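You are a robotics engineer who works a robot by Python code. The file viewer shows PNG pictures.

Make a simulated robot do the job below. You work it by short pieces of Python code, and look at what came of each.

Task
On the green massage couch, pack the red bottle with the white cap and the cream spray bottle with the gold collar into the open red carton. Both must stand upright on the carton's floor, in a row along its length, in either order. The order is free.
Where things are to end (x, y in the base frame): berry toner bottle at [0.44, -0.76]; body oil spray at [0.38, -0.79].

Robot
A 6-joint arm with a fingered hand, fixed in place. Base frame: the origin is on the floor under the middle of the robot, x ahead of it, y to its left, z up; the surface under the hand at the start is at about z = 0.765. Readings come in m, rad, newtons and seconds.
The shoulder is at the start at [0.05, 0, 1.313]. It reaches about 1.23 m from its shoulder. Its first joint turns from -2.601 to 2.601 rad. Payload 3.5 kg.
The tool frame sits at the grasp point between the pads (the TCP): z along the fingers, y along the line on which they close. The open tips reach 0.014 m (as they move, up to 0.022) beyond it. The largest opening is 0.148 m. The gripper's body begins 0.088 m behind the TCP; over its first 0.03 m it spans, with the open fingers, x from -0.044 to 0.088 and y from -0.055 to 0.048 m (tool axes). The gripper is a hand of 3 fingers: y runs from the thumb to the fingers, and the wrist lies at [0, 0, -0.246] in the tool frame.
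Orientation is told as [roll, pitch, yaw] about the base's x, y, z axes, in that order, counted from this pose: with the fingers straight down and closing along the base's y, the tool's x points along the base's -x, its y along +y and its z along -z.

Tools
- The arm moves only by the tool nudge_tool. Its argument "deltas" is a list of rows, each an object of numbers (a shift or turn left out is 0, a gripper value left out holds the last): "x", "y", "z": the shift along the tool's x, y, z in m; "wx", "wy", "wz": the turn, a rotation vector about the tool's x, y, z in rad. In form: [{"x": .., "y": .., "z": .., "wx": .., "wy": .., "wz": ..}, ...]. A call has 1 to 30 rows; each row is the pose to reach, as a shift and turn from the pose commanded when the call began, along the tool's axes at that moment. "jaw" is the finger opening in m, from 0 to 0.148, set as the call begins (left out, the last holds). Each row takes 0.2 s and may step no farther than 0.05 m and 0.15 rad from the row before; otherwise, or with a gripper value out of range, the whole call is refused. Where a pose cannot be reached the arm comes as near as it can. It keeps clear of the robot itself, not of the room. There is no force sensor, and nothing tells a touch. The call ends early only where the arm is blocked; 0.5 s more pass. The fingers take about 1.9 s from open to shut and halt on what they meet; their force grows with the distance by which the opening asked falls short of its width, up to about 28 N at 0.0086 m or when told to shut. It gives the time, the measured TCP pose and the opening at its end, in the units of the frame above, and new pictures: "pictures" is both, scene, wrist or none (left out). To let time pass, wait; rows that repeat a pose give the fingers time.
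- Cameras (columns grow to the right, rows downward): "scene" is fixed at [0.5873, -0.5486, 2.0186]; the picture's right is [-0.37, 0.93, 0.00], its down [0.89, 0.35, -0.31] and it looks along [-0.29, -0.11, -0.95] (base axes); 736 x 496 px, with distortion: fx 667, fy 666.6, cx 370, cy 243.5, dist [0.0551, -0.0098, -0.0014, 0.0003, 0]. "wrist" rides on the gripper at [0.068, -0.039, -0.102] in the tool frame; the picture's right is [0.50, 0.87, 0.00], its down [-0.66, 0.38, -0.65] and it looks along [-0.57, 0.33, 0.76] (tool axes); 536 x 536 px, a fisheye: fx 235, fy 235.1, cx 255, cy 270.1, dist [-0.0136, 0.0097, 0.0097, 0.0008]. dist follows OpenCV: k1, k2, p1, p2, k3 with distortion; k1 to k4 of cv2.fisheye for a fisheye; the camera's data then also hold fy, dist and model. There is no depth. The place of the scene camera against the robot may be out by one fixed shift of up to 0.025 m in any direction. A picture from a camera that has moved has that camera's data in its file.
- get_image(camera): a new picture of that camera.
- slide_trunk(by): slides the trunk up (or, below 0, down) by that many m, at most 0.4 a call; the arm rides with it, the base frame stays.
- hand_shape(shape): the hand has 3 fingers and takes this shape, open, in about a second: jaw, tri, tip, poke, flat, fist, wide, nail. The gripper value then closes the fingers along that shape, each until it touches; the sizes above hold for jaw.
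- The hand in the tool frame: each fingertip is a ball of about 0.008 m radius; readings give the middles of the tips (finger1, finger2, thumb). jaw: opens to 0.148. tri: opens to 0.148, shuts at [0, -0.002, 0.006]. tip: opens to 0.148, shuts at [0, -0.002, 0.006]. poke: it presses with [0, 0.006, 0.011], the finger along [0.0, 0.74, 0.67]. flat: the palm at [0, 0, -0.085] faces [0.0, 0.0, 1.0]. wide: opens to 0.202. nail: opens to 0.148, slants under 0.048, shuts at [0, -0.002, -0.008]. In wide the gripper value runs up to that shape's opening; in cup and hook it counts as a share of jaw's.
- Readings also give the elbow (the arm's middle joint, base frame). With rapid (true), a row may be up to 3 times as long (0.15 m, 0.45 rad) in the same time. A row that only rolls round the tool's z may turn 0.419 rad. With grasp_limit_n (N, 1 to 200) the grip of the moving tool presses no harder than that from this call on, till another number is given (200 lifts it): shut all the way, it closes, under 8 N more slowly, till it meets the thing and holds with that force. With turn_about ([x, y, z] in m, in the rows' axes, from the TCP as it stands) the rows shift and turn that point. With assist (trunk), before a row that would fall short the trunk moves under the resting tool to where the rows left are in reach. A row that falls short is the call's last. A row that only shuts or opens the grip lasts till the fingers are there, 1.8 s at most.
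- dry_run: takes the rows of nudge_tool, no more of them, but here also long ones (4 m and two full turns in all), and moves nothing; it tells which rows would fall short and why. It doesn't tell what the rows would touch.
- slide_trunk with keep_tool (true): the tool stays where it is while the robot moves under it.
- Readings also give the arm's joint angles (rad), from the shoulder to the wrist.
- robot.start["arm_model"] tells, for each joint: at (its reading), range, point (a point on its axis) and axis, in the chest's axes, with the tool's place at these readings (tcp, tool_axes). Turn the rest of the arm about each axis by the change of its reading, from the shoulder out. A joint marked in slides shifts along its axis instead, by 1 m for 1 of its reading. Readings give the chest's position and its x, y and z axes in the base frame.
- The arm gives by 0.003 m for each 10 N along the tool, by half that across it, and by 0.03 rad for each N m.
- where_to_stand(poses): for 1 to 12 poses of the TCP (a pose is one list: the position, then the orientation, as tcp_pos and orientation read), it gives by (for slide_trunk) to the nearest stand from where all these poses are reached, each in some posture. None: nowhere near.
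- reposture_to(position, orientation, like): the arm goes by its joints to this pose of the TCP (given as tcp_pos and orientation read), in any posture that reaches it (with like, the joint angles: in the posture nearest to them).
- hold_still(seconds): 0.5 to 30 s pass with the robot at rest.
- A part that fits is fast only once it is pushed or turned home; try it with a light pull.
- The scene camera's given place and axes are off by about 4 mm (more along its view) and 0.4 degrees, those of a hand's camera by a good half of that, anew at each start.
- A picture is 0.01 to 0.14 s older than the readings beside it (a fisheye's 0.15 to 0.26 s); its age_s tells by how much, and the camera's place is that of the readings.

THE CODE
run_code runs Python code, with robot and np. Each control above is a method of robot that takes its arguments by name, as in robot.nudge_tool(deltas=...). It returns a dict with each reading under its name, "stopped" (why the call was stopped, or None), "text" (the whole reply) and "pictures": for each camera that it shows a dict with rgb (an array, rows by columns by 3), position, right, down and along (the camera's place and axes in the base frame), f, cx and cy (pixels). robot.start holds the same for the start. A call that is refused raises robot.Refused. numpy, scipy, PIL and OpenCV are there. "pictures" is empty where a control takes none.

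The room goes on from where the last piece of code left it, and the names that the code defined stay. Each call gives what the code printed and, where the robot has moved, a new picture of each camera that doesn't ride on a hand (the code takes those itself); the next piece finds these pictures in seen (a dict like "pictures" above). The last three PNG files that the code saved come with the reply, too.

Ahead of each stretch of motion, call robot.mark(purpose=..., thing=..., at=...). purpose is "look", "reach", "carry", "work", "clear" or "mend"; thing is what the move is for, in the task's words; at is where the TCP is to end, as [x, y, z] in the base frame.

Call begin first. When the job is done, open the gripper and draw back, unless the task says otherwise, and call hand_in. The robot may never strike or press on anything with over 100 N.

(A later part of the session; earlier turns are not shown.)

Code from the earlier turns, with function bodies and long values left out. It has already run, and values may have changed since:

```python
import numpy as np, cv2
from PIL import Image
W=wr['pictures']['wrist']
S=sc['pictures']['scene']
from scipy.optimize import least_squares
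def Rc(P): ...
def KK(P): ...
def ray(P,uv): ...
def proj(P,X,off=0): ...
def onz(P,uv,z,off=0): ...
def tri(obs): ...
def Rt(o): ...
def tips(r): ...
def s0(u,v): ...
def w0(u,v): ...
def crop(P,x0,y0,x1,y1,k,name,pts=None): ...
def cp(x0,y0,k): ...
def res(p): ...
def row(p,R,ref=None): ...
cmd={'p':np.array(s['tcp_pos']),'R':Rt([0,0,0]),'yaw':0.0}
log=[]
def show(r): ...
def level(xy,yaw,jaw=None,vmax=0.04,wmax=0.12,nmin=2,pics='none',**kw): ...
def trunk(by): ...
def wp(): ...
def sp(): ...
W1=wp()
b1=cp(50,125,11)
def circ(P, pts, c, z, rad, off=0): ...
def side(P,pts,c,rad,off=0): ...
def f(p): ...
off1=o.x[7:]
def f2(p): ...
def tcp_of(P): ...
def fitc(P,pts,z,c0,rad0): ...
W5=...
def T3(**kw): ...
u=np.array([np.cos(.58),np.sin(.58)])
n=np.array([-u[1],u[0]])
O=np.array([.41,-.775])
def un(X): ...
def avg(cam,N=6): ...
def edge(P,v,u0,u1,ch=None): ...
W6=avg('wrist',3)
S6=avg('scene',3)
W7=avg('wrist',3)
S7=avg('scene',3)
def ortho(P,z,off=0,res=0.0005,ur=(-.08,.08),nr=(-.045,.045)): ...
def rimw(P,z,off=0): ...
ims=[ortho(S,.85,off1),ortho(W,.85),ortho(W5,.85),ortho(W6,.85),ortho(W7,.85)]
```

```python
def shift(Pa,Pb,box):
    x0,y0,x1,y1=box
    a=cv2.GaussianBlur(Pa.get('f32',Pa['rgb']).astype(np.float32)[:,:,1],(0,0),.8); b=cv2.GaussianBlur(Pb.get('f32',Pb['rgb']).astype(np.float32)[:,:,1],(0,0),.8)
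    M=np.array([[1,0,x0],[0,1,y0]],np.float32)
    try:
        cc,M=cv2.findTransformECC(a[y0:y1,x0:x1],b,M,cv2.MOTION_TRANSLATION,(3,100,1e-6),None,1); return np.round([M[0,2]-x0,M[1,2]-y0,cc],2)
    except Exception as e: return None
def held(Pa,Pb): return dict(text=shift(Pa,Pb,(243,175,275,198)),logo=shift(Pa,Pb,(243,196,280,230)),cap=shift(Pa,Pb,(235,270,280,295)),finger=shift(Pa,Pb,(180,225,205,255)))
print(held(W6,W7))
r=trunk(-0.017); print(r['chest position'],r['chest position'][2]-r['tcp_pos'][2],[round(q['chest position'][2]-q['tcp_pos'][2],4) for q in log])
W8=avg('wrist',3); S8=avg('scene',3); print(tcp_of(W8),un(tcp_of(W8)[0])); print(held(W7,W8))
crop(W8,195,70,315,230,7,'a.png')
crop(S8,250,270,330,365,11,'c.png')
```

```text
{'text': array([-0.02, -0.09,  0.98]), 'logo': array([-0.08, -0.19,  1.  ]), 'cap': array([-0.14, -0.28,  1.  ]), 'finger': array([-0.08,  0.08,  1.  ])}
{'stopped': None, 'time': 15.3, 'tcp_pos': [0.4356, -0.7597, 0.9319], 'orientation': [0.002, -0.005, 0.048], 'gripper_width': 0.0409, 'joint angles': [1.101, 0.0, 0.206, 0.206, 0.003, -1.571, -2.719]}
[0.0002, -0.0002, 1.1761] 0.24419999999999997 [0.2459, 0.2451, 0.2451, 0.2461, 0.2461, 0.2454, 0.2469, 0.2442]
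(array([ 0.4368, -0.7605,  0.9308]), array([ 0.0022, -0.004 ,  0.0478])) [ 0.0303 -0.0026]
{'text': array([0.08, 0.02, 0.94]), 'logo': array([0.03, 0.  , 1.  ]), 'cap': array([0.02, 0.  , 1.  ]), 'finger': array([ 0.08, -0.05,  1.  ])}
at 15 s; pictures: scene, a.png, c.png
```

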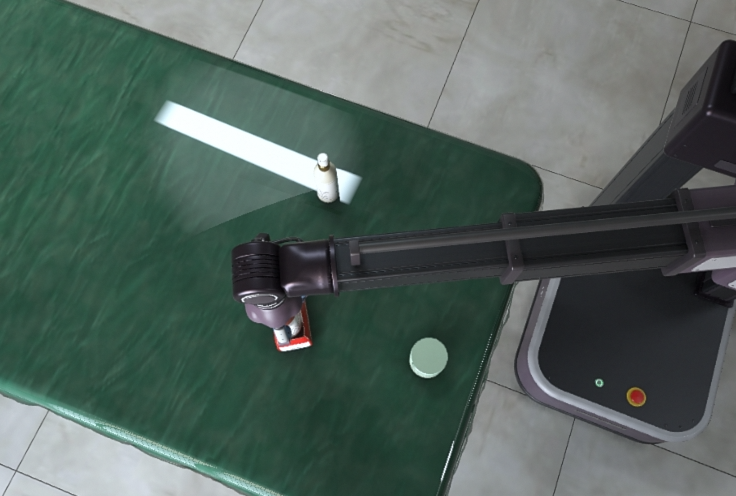

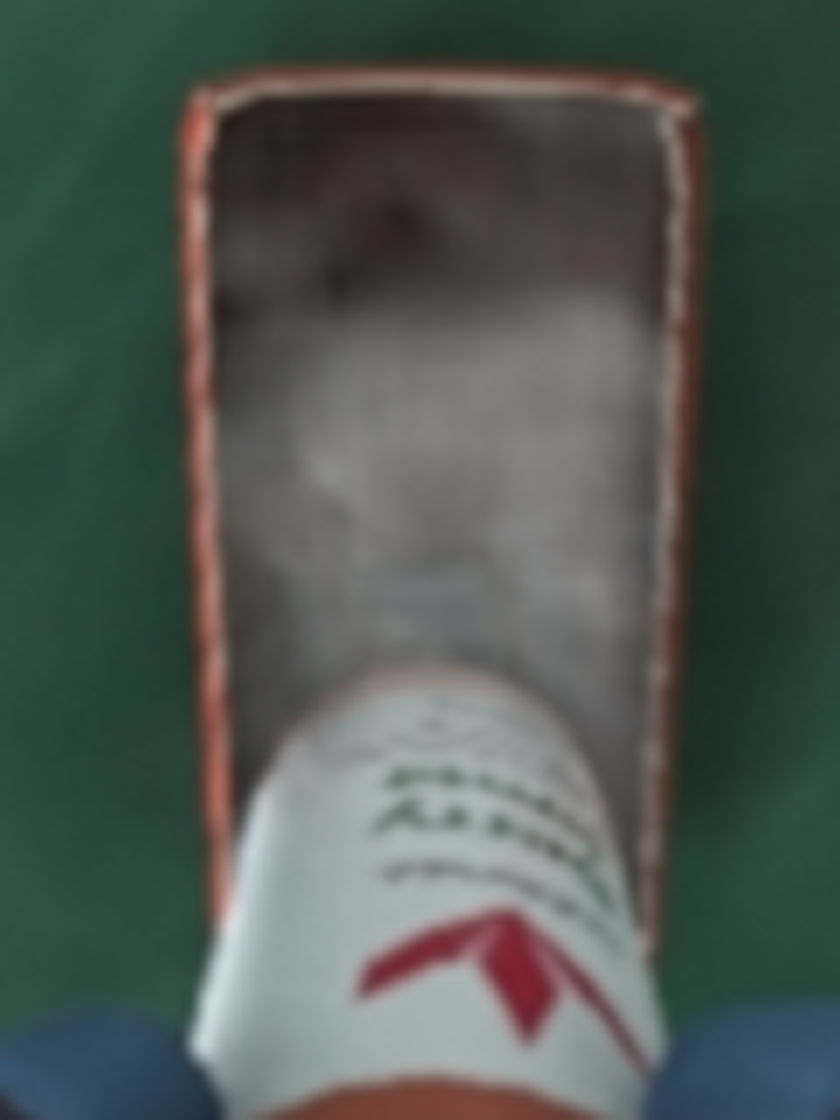

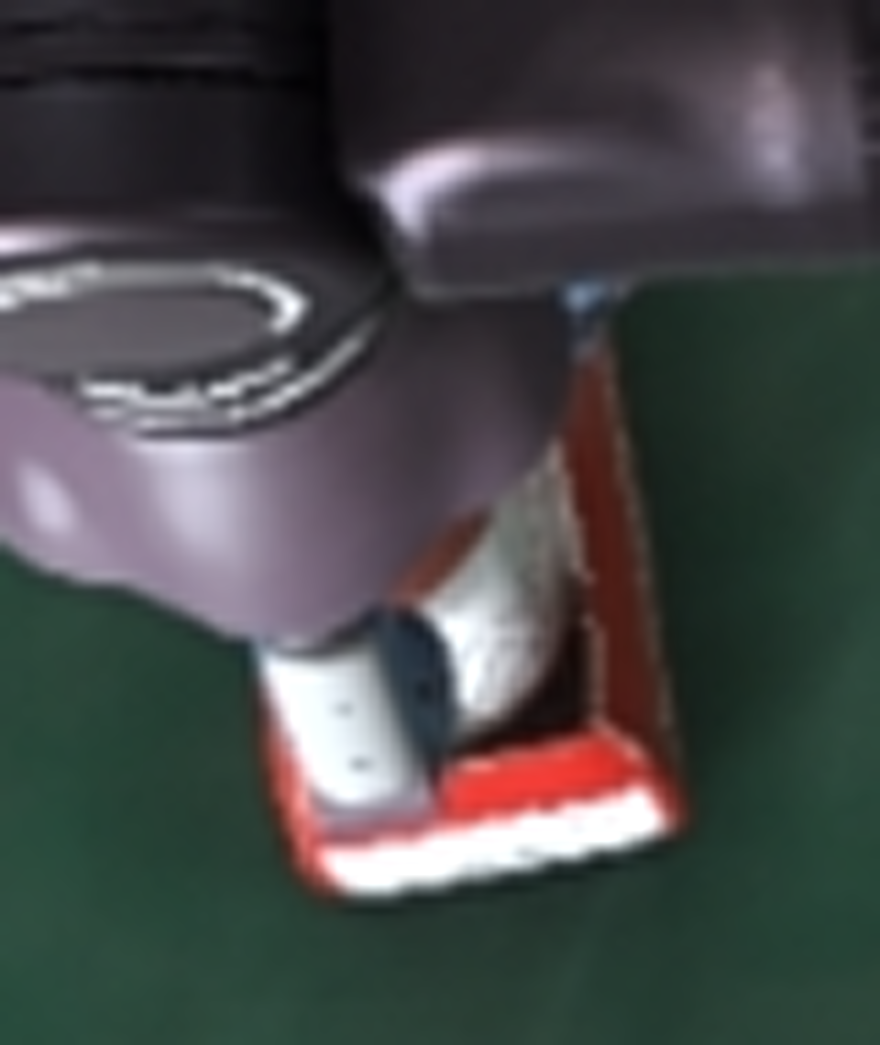

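```python
r=trunk(-0.009); print(r['chest position'],r['fingertips'])
W9=avg('wrist',3); S9=avg('scene',3); print(tcp_of(W9),un(tcp_of(W9)[0])); print(held(W8,W9))
crop(W9,195,70,315,230,7,'a.png')
crop(S9,250,270,330,365,11,'c.png')
```

```text
{'stopped': None, 'time': 16.1, 'tcp_pos': [0.4381, -0.76, 0.9217], 'orientation': [0.002, -0.005, 0.048], 'gripper_width': 0.0409, 'joint angles': [1.101, 0.0, 0.206, 0.206, 0.003, -1.571, -2.717]}
[0.0008, -0.0005, 1.1691] [[0.0228, 0.0138, 0.0049], [-0.0238, 0.0138, 0.0049], [-0.0001, -0.0269, 0.0045]]
(array([ 0.4376, -0.7605,  0.9239]), array([ 0.0002, -0.0023,  0.0458])) [ 0.031 -0.003]
{'text': array([0.1 , 0.03, 0.96]), 'logo': array([ 0.01, -0.02,  1.  ]), 'cap': array([0., 0., 1.]), 'finger': array([-0.03,  0.02,  1.  ])}
at 16 s; pictures: scene, a.png, c.png
```

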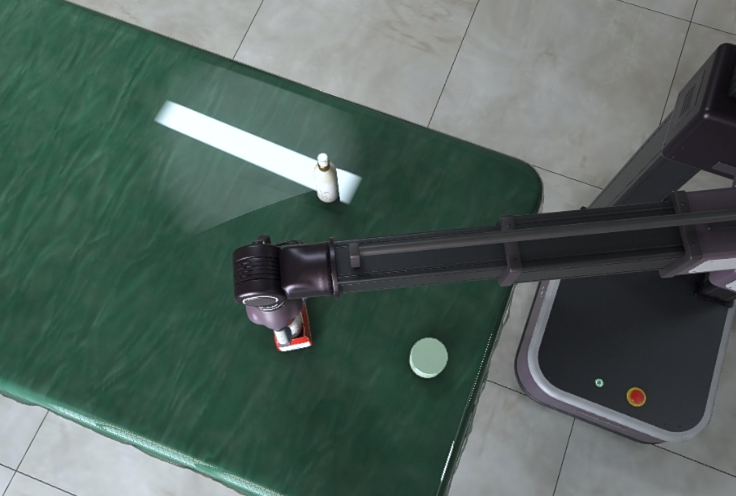

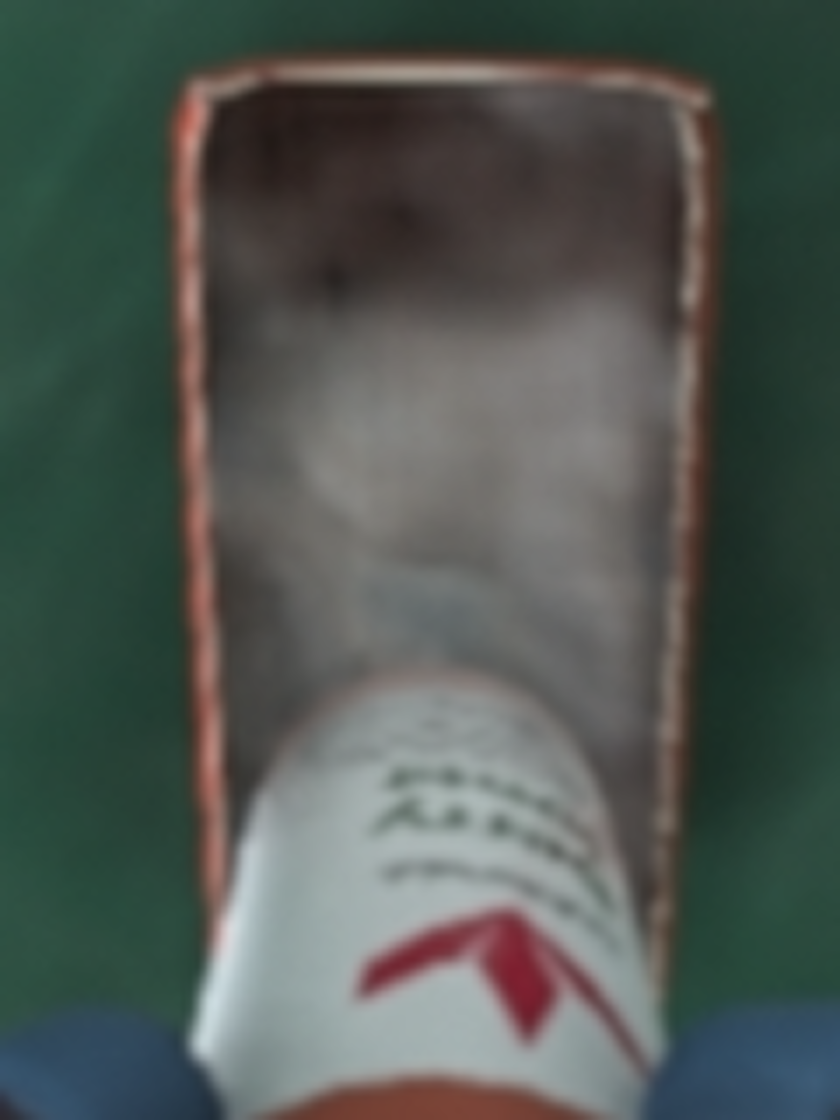

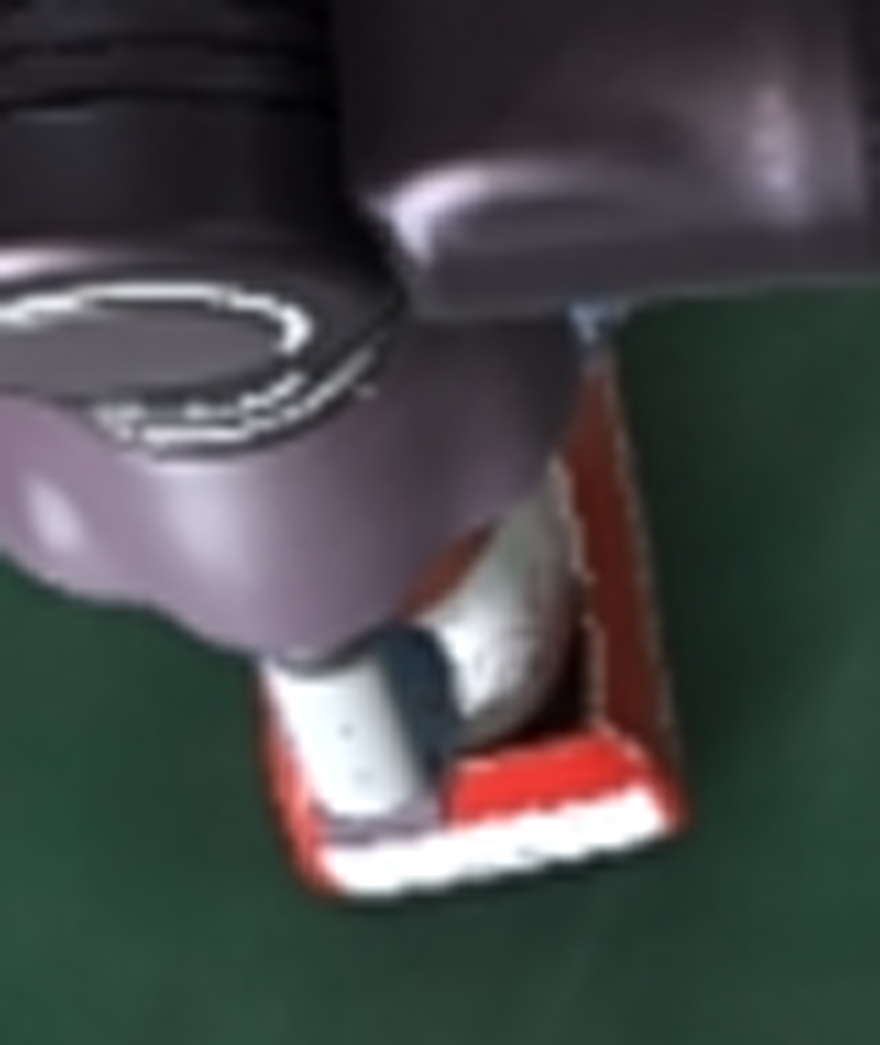

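```python
Wprev=W9
r=trunk(-0.012); print(r['chest position'],r['fingertips'])
W10=avg('wrist',3); S10=avg('scene',3); print(tcp_of(W10),un(tcp_of(W10)[0])); print(held(W9,W10))
crop(W10,195,70,315,230,7,'a.png')
crop(S10,250,270,330,365,11,'c.png')
```

```text
{'stopped': None, 'time': 16.9, 'tcp_pos': [0.4374, -0.7604, 0.9112], 'orientation': [0.002, -0.005, 0.048], 'gripper_width': 0.0409, 'joint angles': [1.101, 0.0, 0.206, 0.206, 0.003, -1.571, -2.719]}
[0.0001, 0.0002, 1.1586] [[0.0228, 0.0138, 0.0049], [-0.0238, 0.0138, 0.0049], [-0.0001, -0.0269, 0.0045]]
(array([ 0.4377, -0.76  ,  0.9106]), array([ 0.0024, -0.0021,  0.0471])) [ 0.0314 -0.0026]
{'text': array([0.36, 0.07, 0.93]), 'logo': array([ 0.06, -0.01,  1.  ]), 'cap': array([-0.02,  0.01,  1.  ]), 'finger': array([-0.11, -0.01,  1.  ])}
at 17 s; pictures: scene, a.png, c.png
```

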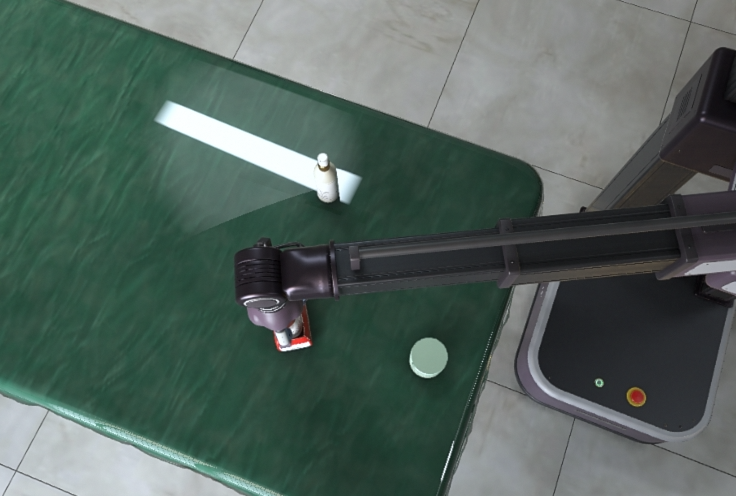

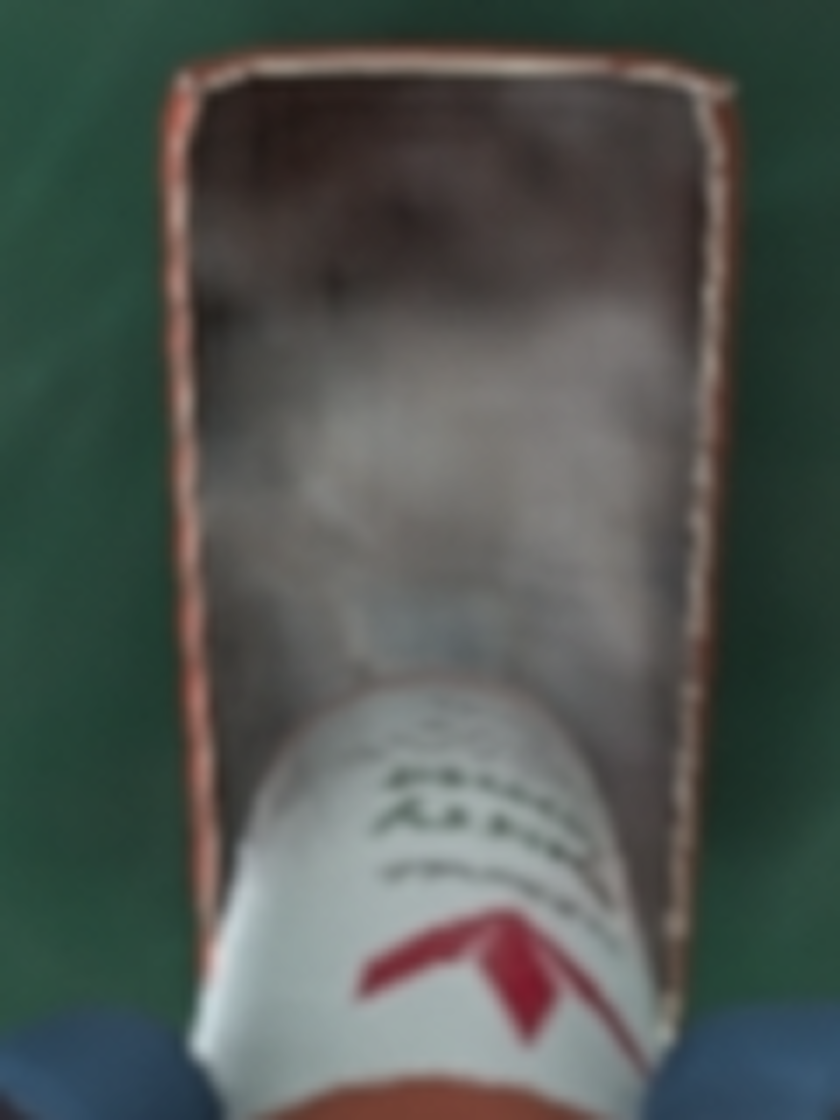

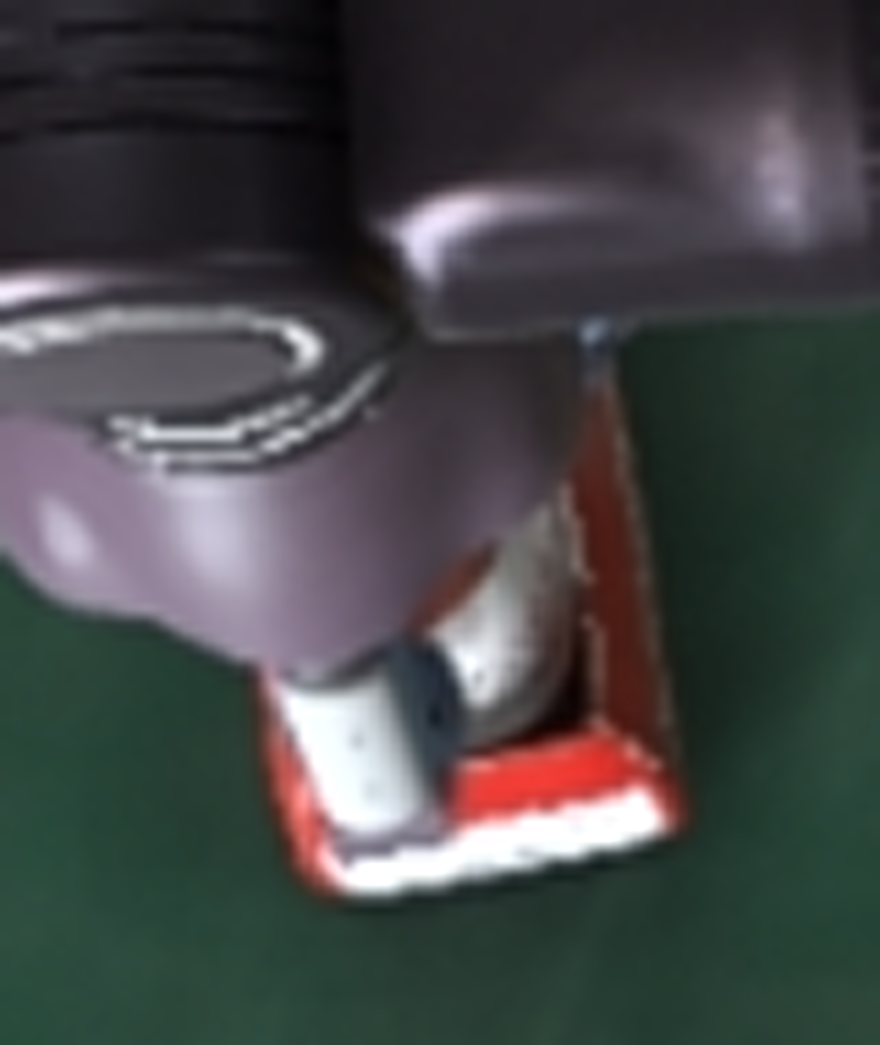

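```python
Wprev=W10
for d in (-0.014,-0.013):
    r=trunk(d); print(r['chest position'],r['fingertips'])
    Wn=avg('wrist',3); h=held(Wprev,Wn); print(tcp_of(Wn),h); Wprev=Wn
    if max(np.abs(h['cap'][:2]).max(),np.abs(h['logo'][:2]).max(),np.abs(h['finger'][:2]).max())>0.25 or abs(r['gripper_width']-0.0409)>0.0002: print('contact?'); break
Sn=avg('scene',3)
crop(Wn,185,60,325,240,6,'a.png')
crop(Sn,250,270,330,365,11,'c.png')
```

```text
{'stopped': None, 'time': 17.7, 'tcp_pos': [0.4373, -0.7601, 0.8973], 'orientation': [0.002, -0.005, 0.048], 'gripper_width': 0.0409, 'joint angles': [1.101, 0.0, 0.206, 0.206, 0.003, -1.571, -2.719]}
[0.0003, 0.0003, 1.1437] [[0.0228, 0.0138, 0.0049], [-0.0238, 0.0138, 0.0049], [-0.0001, -0.0269, 0.0045]]
(array([ 0.4371, -0.7605,  0.8959]), array([ 0.0004, -0.0032,  0.0463])) {'text': array([0.18, 0.08, 0.95]), 'logo': array([ 0.02, -0.03,  1.  ]), 'cap': array([ 0.14, -0.01,  1.  ]), 'finger': array([-0.01, -0.05,  1.  ])}
{'stopped': None, 'time': 18.5, 'tcp_pos': [0.4376, -0.7603, 0.8829], 'orientation': [0.0, -0.003, 0.048], 'gripper_width': 0.0409, 'joint angles': [1.101, 0.0, 0.206, 0.206, 0.002, -1.571, -2.719]}
[0.0, -0.0008, 1.1288] [[0.0228, 0.0138, 0.0049], [-0.0238, 0.0138, 0.0049], [-0.0001, -0.0269, 0.0045]]
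(array([ 0.4367, -0.7606,  0.8825]), array([ 0.0011, -0.0029,  0.0484])) {'text': array([-0.18, -0.06,  0.97]), 'logo': array([-0.01,  0.01,  1.  ]), 'cap': array([-0.01,  0.  ,  1.  ]), 'finger': array([-0.1 , -0.05,  1.  ])}
at 19 s; pictures: scene, a.png, c.png
```

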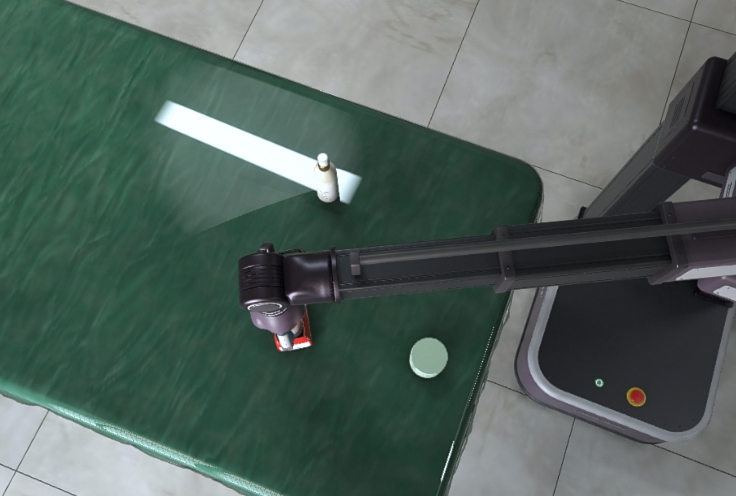

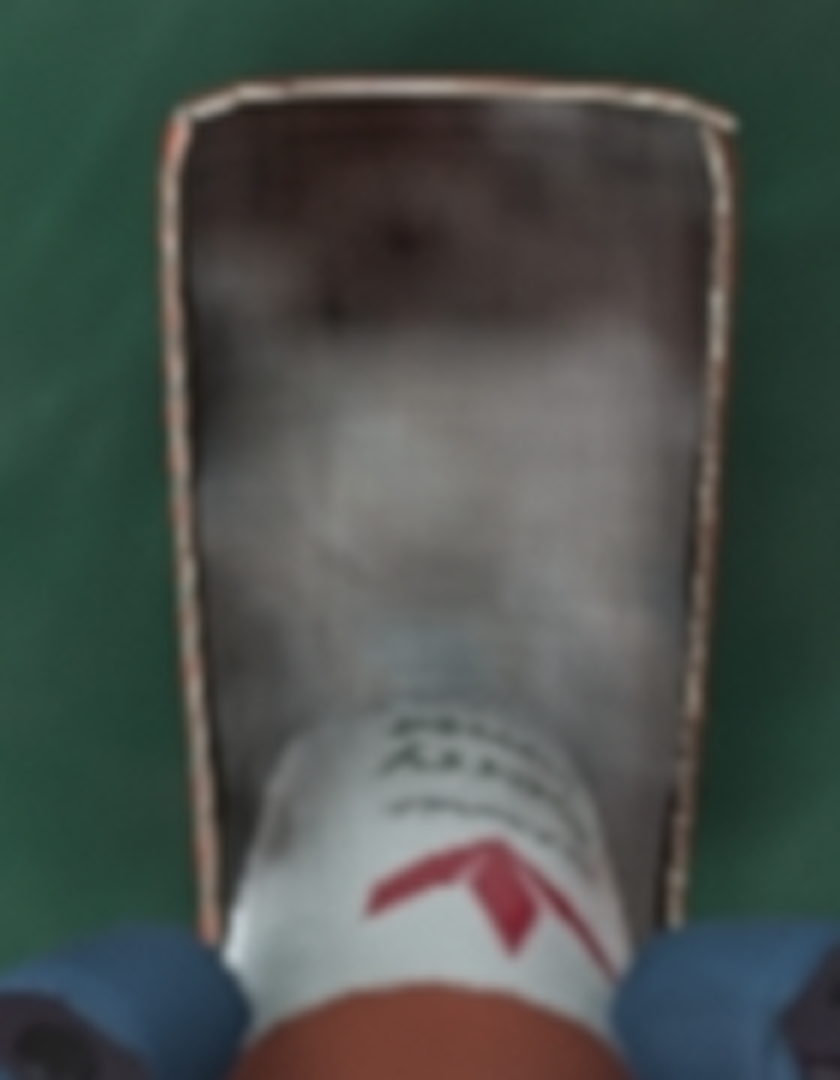

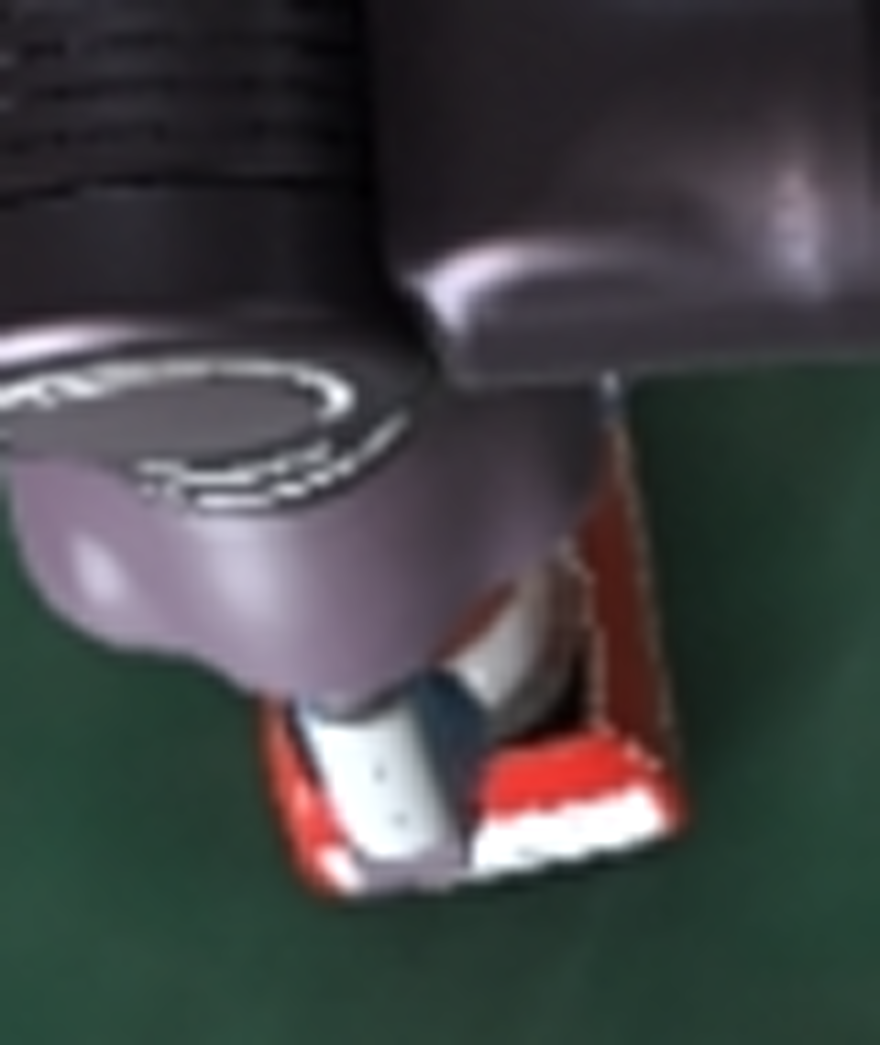

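```python
r=trunk(-0.003); print(r['chest position'],r['fingertips'],cmd['p'])
Wn=avg('wrist',3); h=held(Wprev,Wn); print(tcp_of(Wn),h)
print('rim',shift(Wprev,Wn,(205,65,240,110)),shift(Wprev,Wn,(285,65,315,110)),shift(Wprev,Wn,(205,150,225,200)),shift(Wprev,Wn,(290,150,312,200)))
Wprev=Wn
```

```text
{'stopped': None, 'time': 19.2, 'tcp_pos': [0.4376, -0.7602, 0.8817], 'orientation': [0.002, -0.005, 0.048], 'gripper_width': 0.0409, 'joint angles': [1.101, 0.0, 0.206, 0.206, 0.003, -1.571, -2.719]}
[0.001, -0.0012, 1.1272] [[0.0228, 0.0138, 0.0049], [-0.0238, 0.0138, 0.0049], [-0.0001, -0.0269, 0.0045]] [ 0.4387 -0.7611  0.8809]
(array([ 0.4375, -0.761 ,  0.8804]), array([ 0.0013, -0.0037,  0.0472])) {'text': array([0.04, 0.07, 0.99]), 'logo': array([-0.02, -0.01,  1.  ]), 'cap': array([ 0.08, -0.02,  1.  ]), 'finger': array([0.08, 0.06, 1.  ])}
rim [-0.69 -0.75  0.98] [ 1.23 -0.52  0.94] [-0.48  2.47  0.96] [0.91 3.18 0.97]
at 19 s; pictures: scene
```

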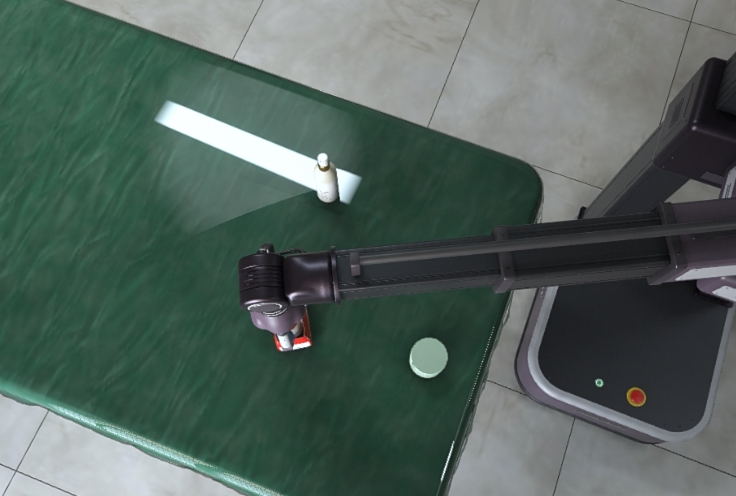

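```python
r=trunk(-0.003); print(r['chest position'],r['fingertips'],cmd['p'])
Wn=avg('wrist',3); h=held(Wprev,Wn); print(tcp_of(Wn),h)
print('rim',shift(Wprev,Wn,(205,65,240,110)),shift(Wprev,Wn,(285,65,315,110)),shift(Wprev,Wn,(205,150,225,200)),shift(Wprev,Wn,(290,150,312,200)))
Wprev=Wn
```

```text
{'stopped': None, 'time': 20.1, 'tcp_pos': [0.4361, -0.76, 0.8801], 'orientation': [-0.004, -0.003, 0.047], 'gripper_width': 0.042, 'joint angles': [1.101, 0.0, 0.206, 0.206, 0.003, -1.567, -2.719]}
[0.0001, 0.0014, 1.1244] [[0.0238, 0.0127, 0.0055], [-0.0238, 0.0138, 0.0049], [-0.0001, -0.0269, 0.0045]] [ 0.4387 -0.7611  0.8779]
(array([ 0.4377, -0.7597,  0.8804]), array([-0.0024, -0.0047,  0.0477])) {'text': array([-0.18,  0.63,  0.98]), 'logo': array([-0.32,  0.62,  1.  ]), 'cap': array([0.12, 1.27, 1.  ]), 'finger': array([-0.54, -0.05,  1.  ])}
rim [-2.02  0.1   0.99] [-0.47 -0.06  0.98] [-14.79 -38.     0.18] [-0.66  1.42  0.97]
at 20 s; pictures: scene
```

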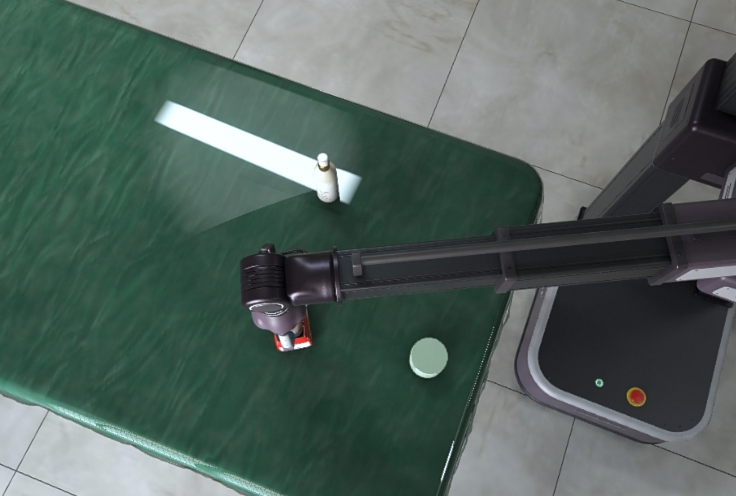

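```python
robot.mark(purpose='clear',thing='red bottle with the white cap',at=[0.4387,-0.7611,0.973])
r=robot.nudge_tool(deltas=[{}],jaw=0.09); show(r)
Wa=avg('wrist',2)
if r['gripper_width']>0.08:
    r=trunk(0.095)
Wb=avg('wrist',3); Sb=avg('scene',3); print(tcp_of(Wb))
Image.fromarray(Wb['rgb']).resize((1072,1072),Image.LANCZOS).save('w.png')
crop(Wa,175,50,335,370,3,'a.png')
crop(Sb,250,270,330,365,11,'c.png')
```

```text
{'stopped': None, 'time': 21.7, 'tcp_pos': [0.4357, -0.7599, 0.8765], 'orientation': [0.003, -0.004, 0.047], 'gripper_width': 0.0878, 'joint angles': [1.101, 0.0, 0.206, 0.206, 0.003, -1.571, -2.719]}
{'stopped': None, 'time': 23.3, 'tcp_pos': [0.4369, -0.7591, 0.9716], 'orientation': [0.002, -0.004, 0.047], 'gripper_width': 0.0878, 'joint angles': [1.101, 0.0, 0.206, 0.206, 0.003, -1.571, -2.719]}
(array([ 0.4372, -0.7616,  0.9738]), array([ 0.0002, -0.0027,  0.0468]))
at 23 s; pictures: scene, w.png, a.png, c.png
```

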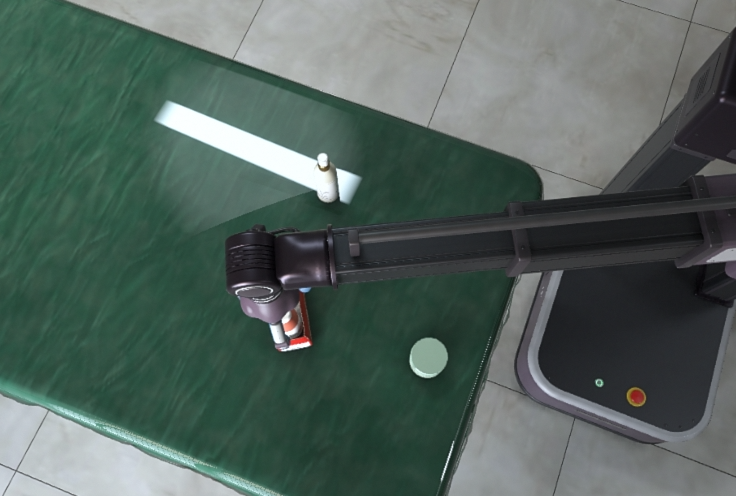

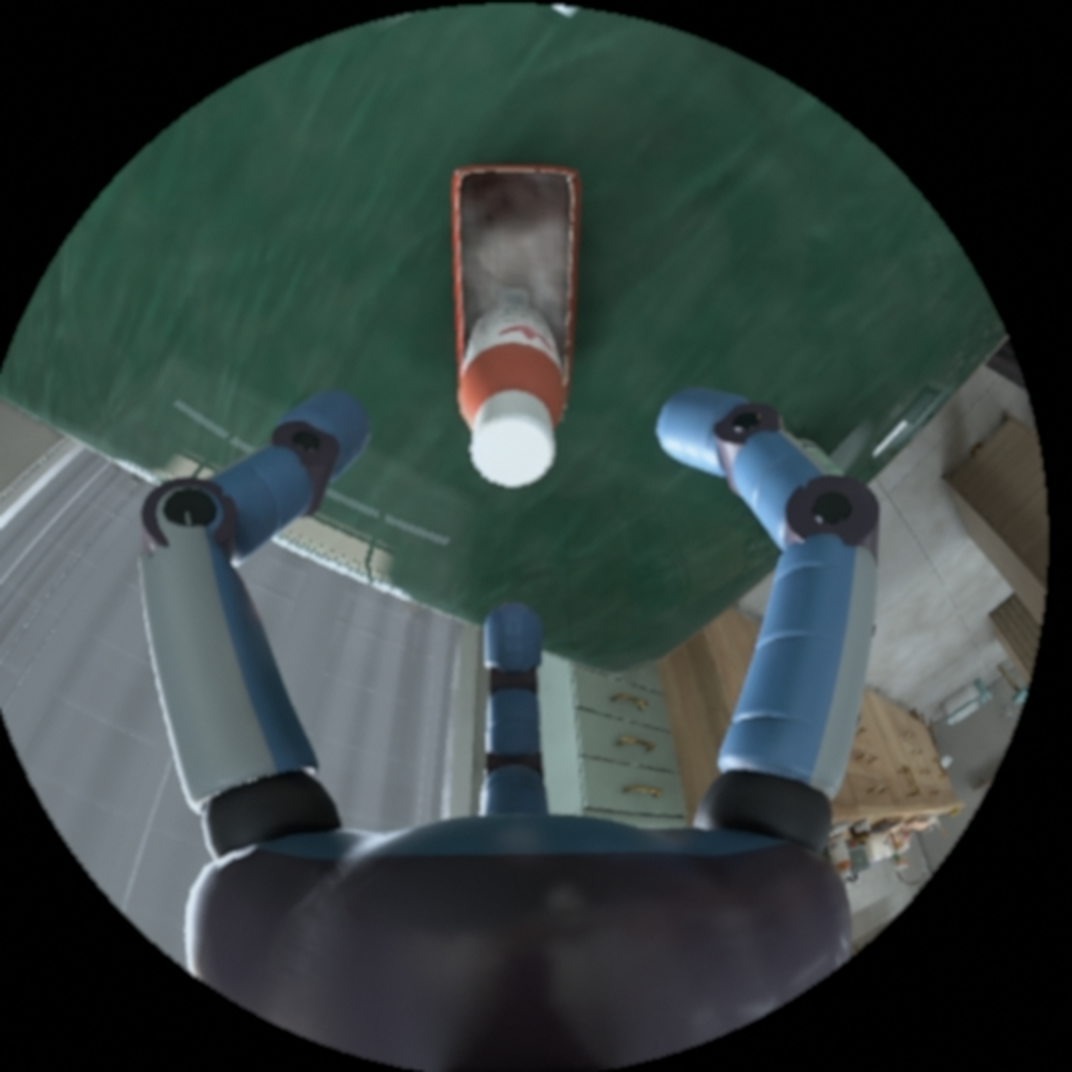

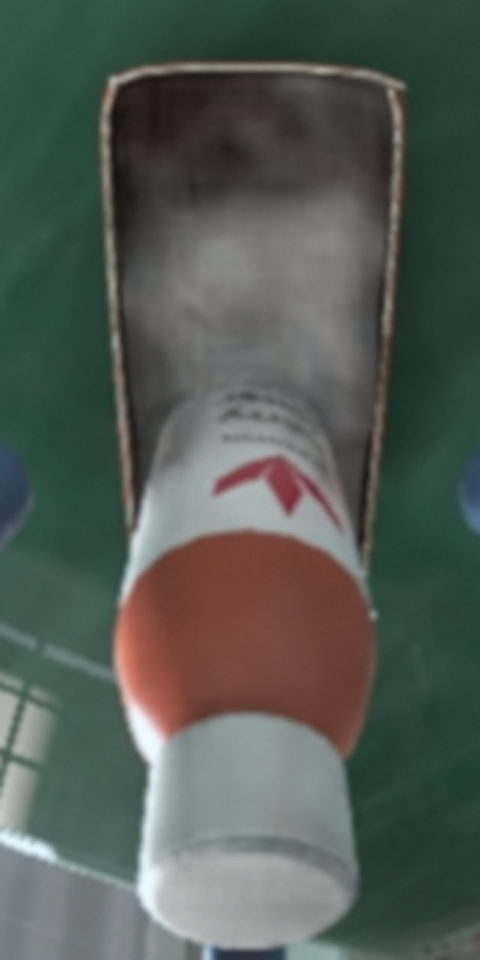

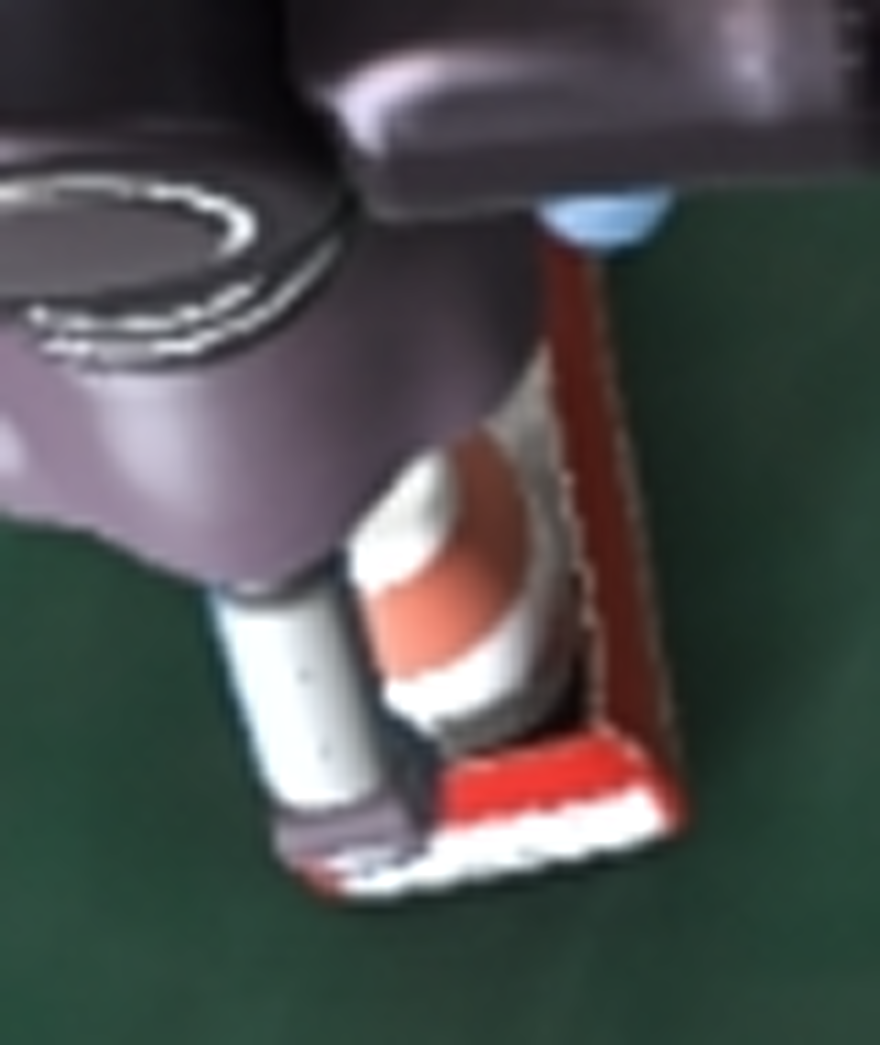

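```python
robot.mark(purpose='reach',thing='cream spray bottle with the gold collar',at=[0.150,-0.800,0.873])
r=level([0.150,-0.800],-1.0)
V1=avg('wrist',3); Sc=avg('scene',3); print(tcp_of(V1))
Image.fromarray(V1['rgb']).resize((1072,1072),Image.LANCZOS).save('w.png')
crop(V1,205,130,305,270,8,'a.png')
crop(Sc,245,255,335,365,10,'c.png')
```

```text
{'stopped': None, 'time': 26.4, 'tcp_pos': [0.1492, -0.7983, 0.9729], 'orientation': [0.003, -0.003, -0.997], 'gripper_width': 0.0878, 'joint angles': [1.449, 0.0, 0.183, 0.183, 0.003, -1.571, -2.023]}
(array([ 0.1492, -0.7985,  0.9733]), array([ 0.0037, -0.0007, -0.9968]))
at 26 s; pictures: scene, w.png, a.png, c.png
```

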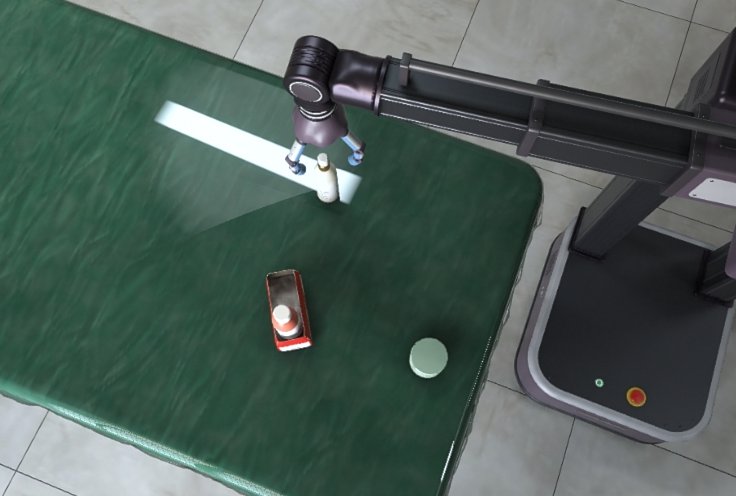

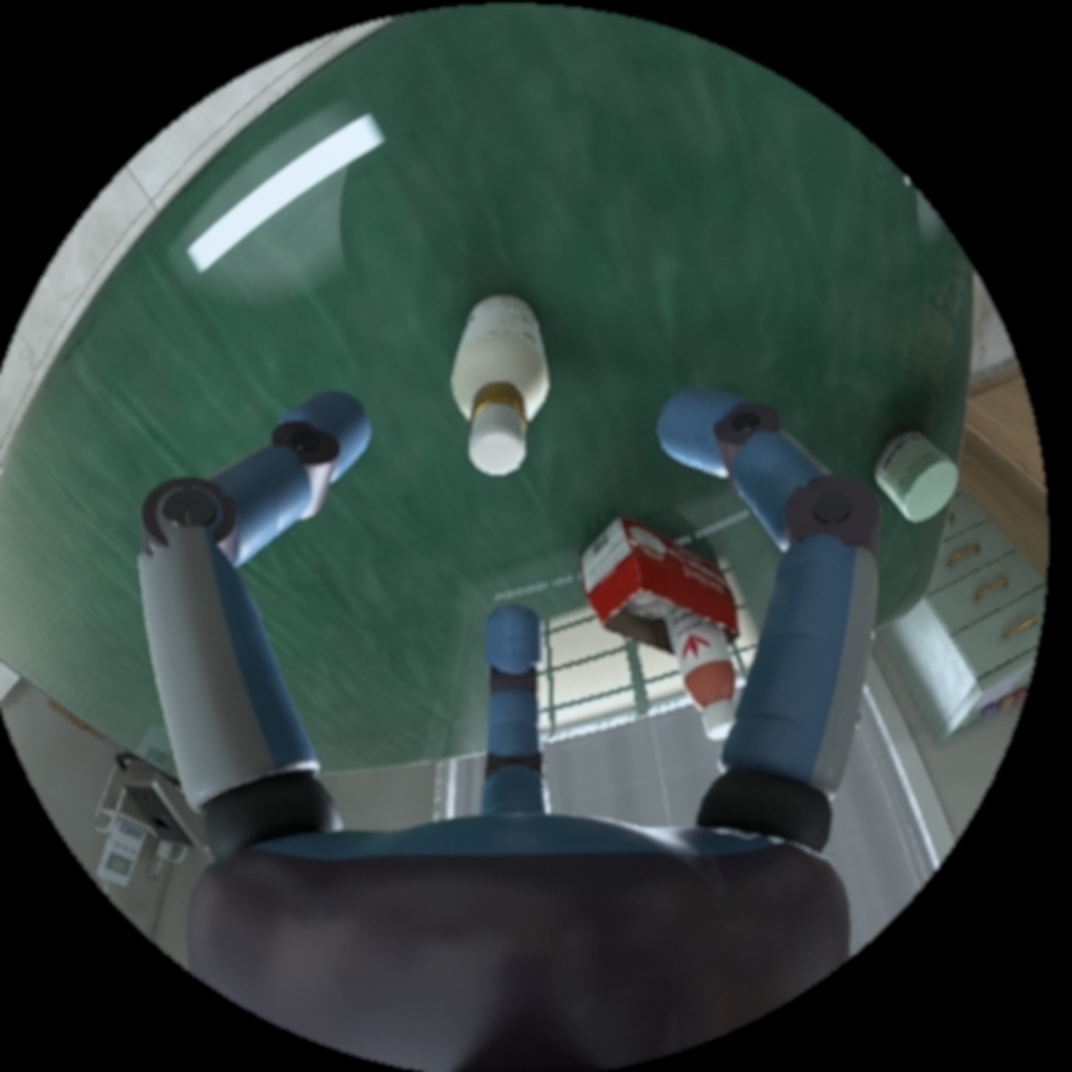

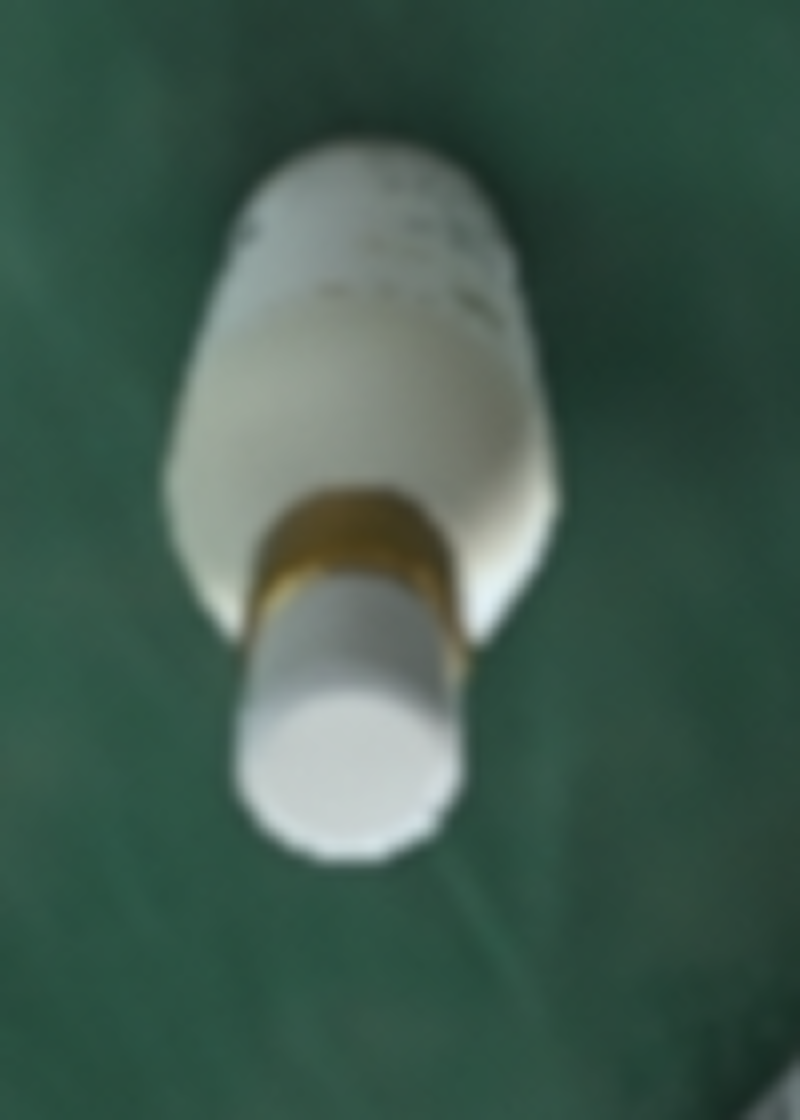

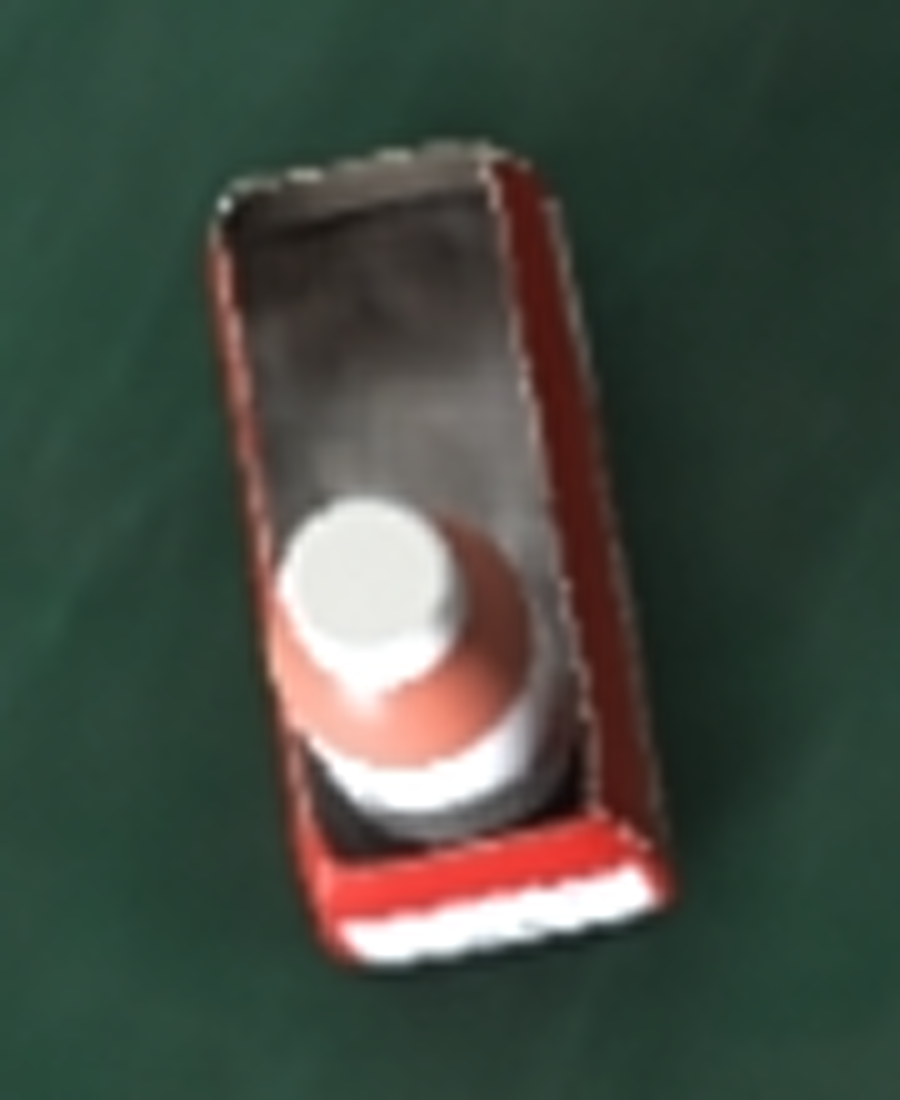

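```python
v1=cp(205,130,8)
def f3(p):
    c=p[:2]; rb,zt,rt,zs=p[2:6]; d1=p[6:8]; r=[]
    r+=side(V1,[v1(*q) for q in [(228,245),(197,340),(173,430),(517,255),(538,350),(553,440)]],c,rb)
    r+=circ(V1,[v1(*q) for q in [(370,137),(290,168),(455,168)]],c,.767,rb-.0012)
    r+=circ(V1,[v1(*q) for q in [(237,772),(464,772),(350,863),(350,688),(275,838),(428,838)]],c,zt,rt)
    r+=circ(V1,[v1(*q) for q in [(165,490),(559,500)]],c,zs,rb)
    r+=side(W1,[b1(*q) for q in [(450,263),(600,195),(750,132),(540,578),(700,478),(860,375)]],c+d1,rb)
    r+=circ(W1,[b1(*q) for q in [(925,220),(870,145)]],c+d1,.767,rb-.0012)
    r+=circ(W1,[b1(*q) for q in [(120,590),(150,665),(205,690),(165,527)]],c+d1,zt,rt)
    r+=circ(W1,[b1(*q) for q in [(440,268),(525,587)]],c+d1,zs,rb)
    r+=list(d1/0.003)
    return np.array(r)
o=least_squares(f3,[.148,-.803,.022,.936,.009,.875,0,0]); print(o.x,o.fun.round(1)); sp2=o.x.copy()
# where the red cap appeared when it was under the hand
print('red cap',fitc(Wb,[w0(*q) for q in [(471,450),(555,450),(513,487),(485,478),(541,478)]],.931,[.437,-.76],.014),tcp_of(Wb)[0])
for q in [(165,490),(559,500),(235,640),(490,640)]:
    d=ray(V1,v1(*q)); o_=V1['position']; t=((sp2[:2]-o_[:2])@d[:2])/(d[:2]@d[:2]); print(q,o_+t*d)
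print(proj(V1,[np.r_[tcp_of(V1)[0][:2],z] for z in (.765,.87,.936)]),proj(Wb,[np.r_[tcp_of(Wb)[0][:2],z] for z in (.765,.87,.931)]))
```

```text
[ 0.1503 -0.8038  0.0234  0.9348  0.0093  0.867   0.0008 -0.0004] [ 0.4  0.3 -0.3  0.3  0.1 -0.5  0.8  0.2  0.2  0.5  0.7 -0.4 -1.1 -0.2
  0.  -0.2 -0.3 -0.1  0.   0.2 -0.3  0.2 -0.1 -0.4 -0.6 -0.1 -0.2  0.5
  0.8 -0.1  0.4  0.3 -0.1]
red cap [ 0.4412 -0.7577  0.0149] [ 0.4372 -0.7616  0.9738]
(165, 490) [ 0.1346 -0.8193  0.8845]
(559, 500) [ 0.1558 -0.7823  0.8829]
(235, 640) [ 0.1431 -0.813   0.9125]
(490, 640) [ 0.155  -0.7916  0.9111]
[[254.3458 160.6879]
 [254.3964 188.2359]
 [254.4664 223.031 ]] [[254.9765 160.6064]
 [254.8456 188.0521]
 [254.7033 219.1764]]
at 26 s; pictures: none, as the robot has not moved
```

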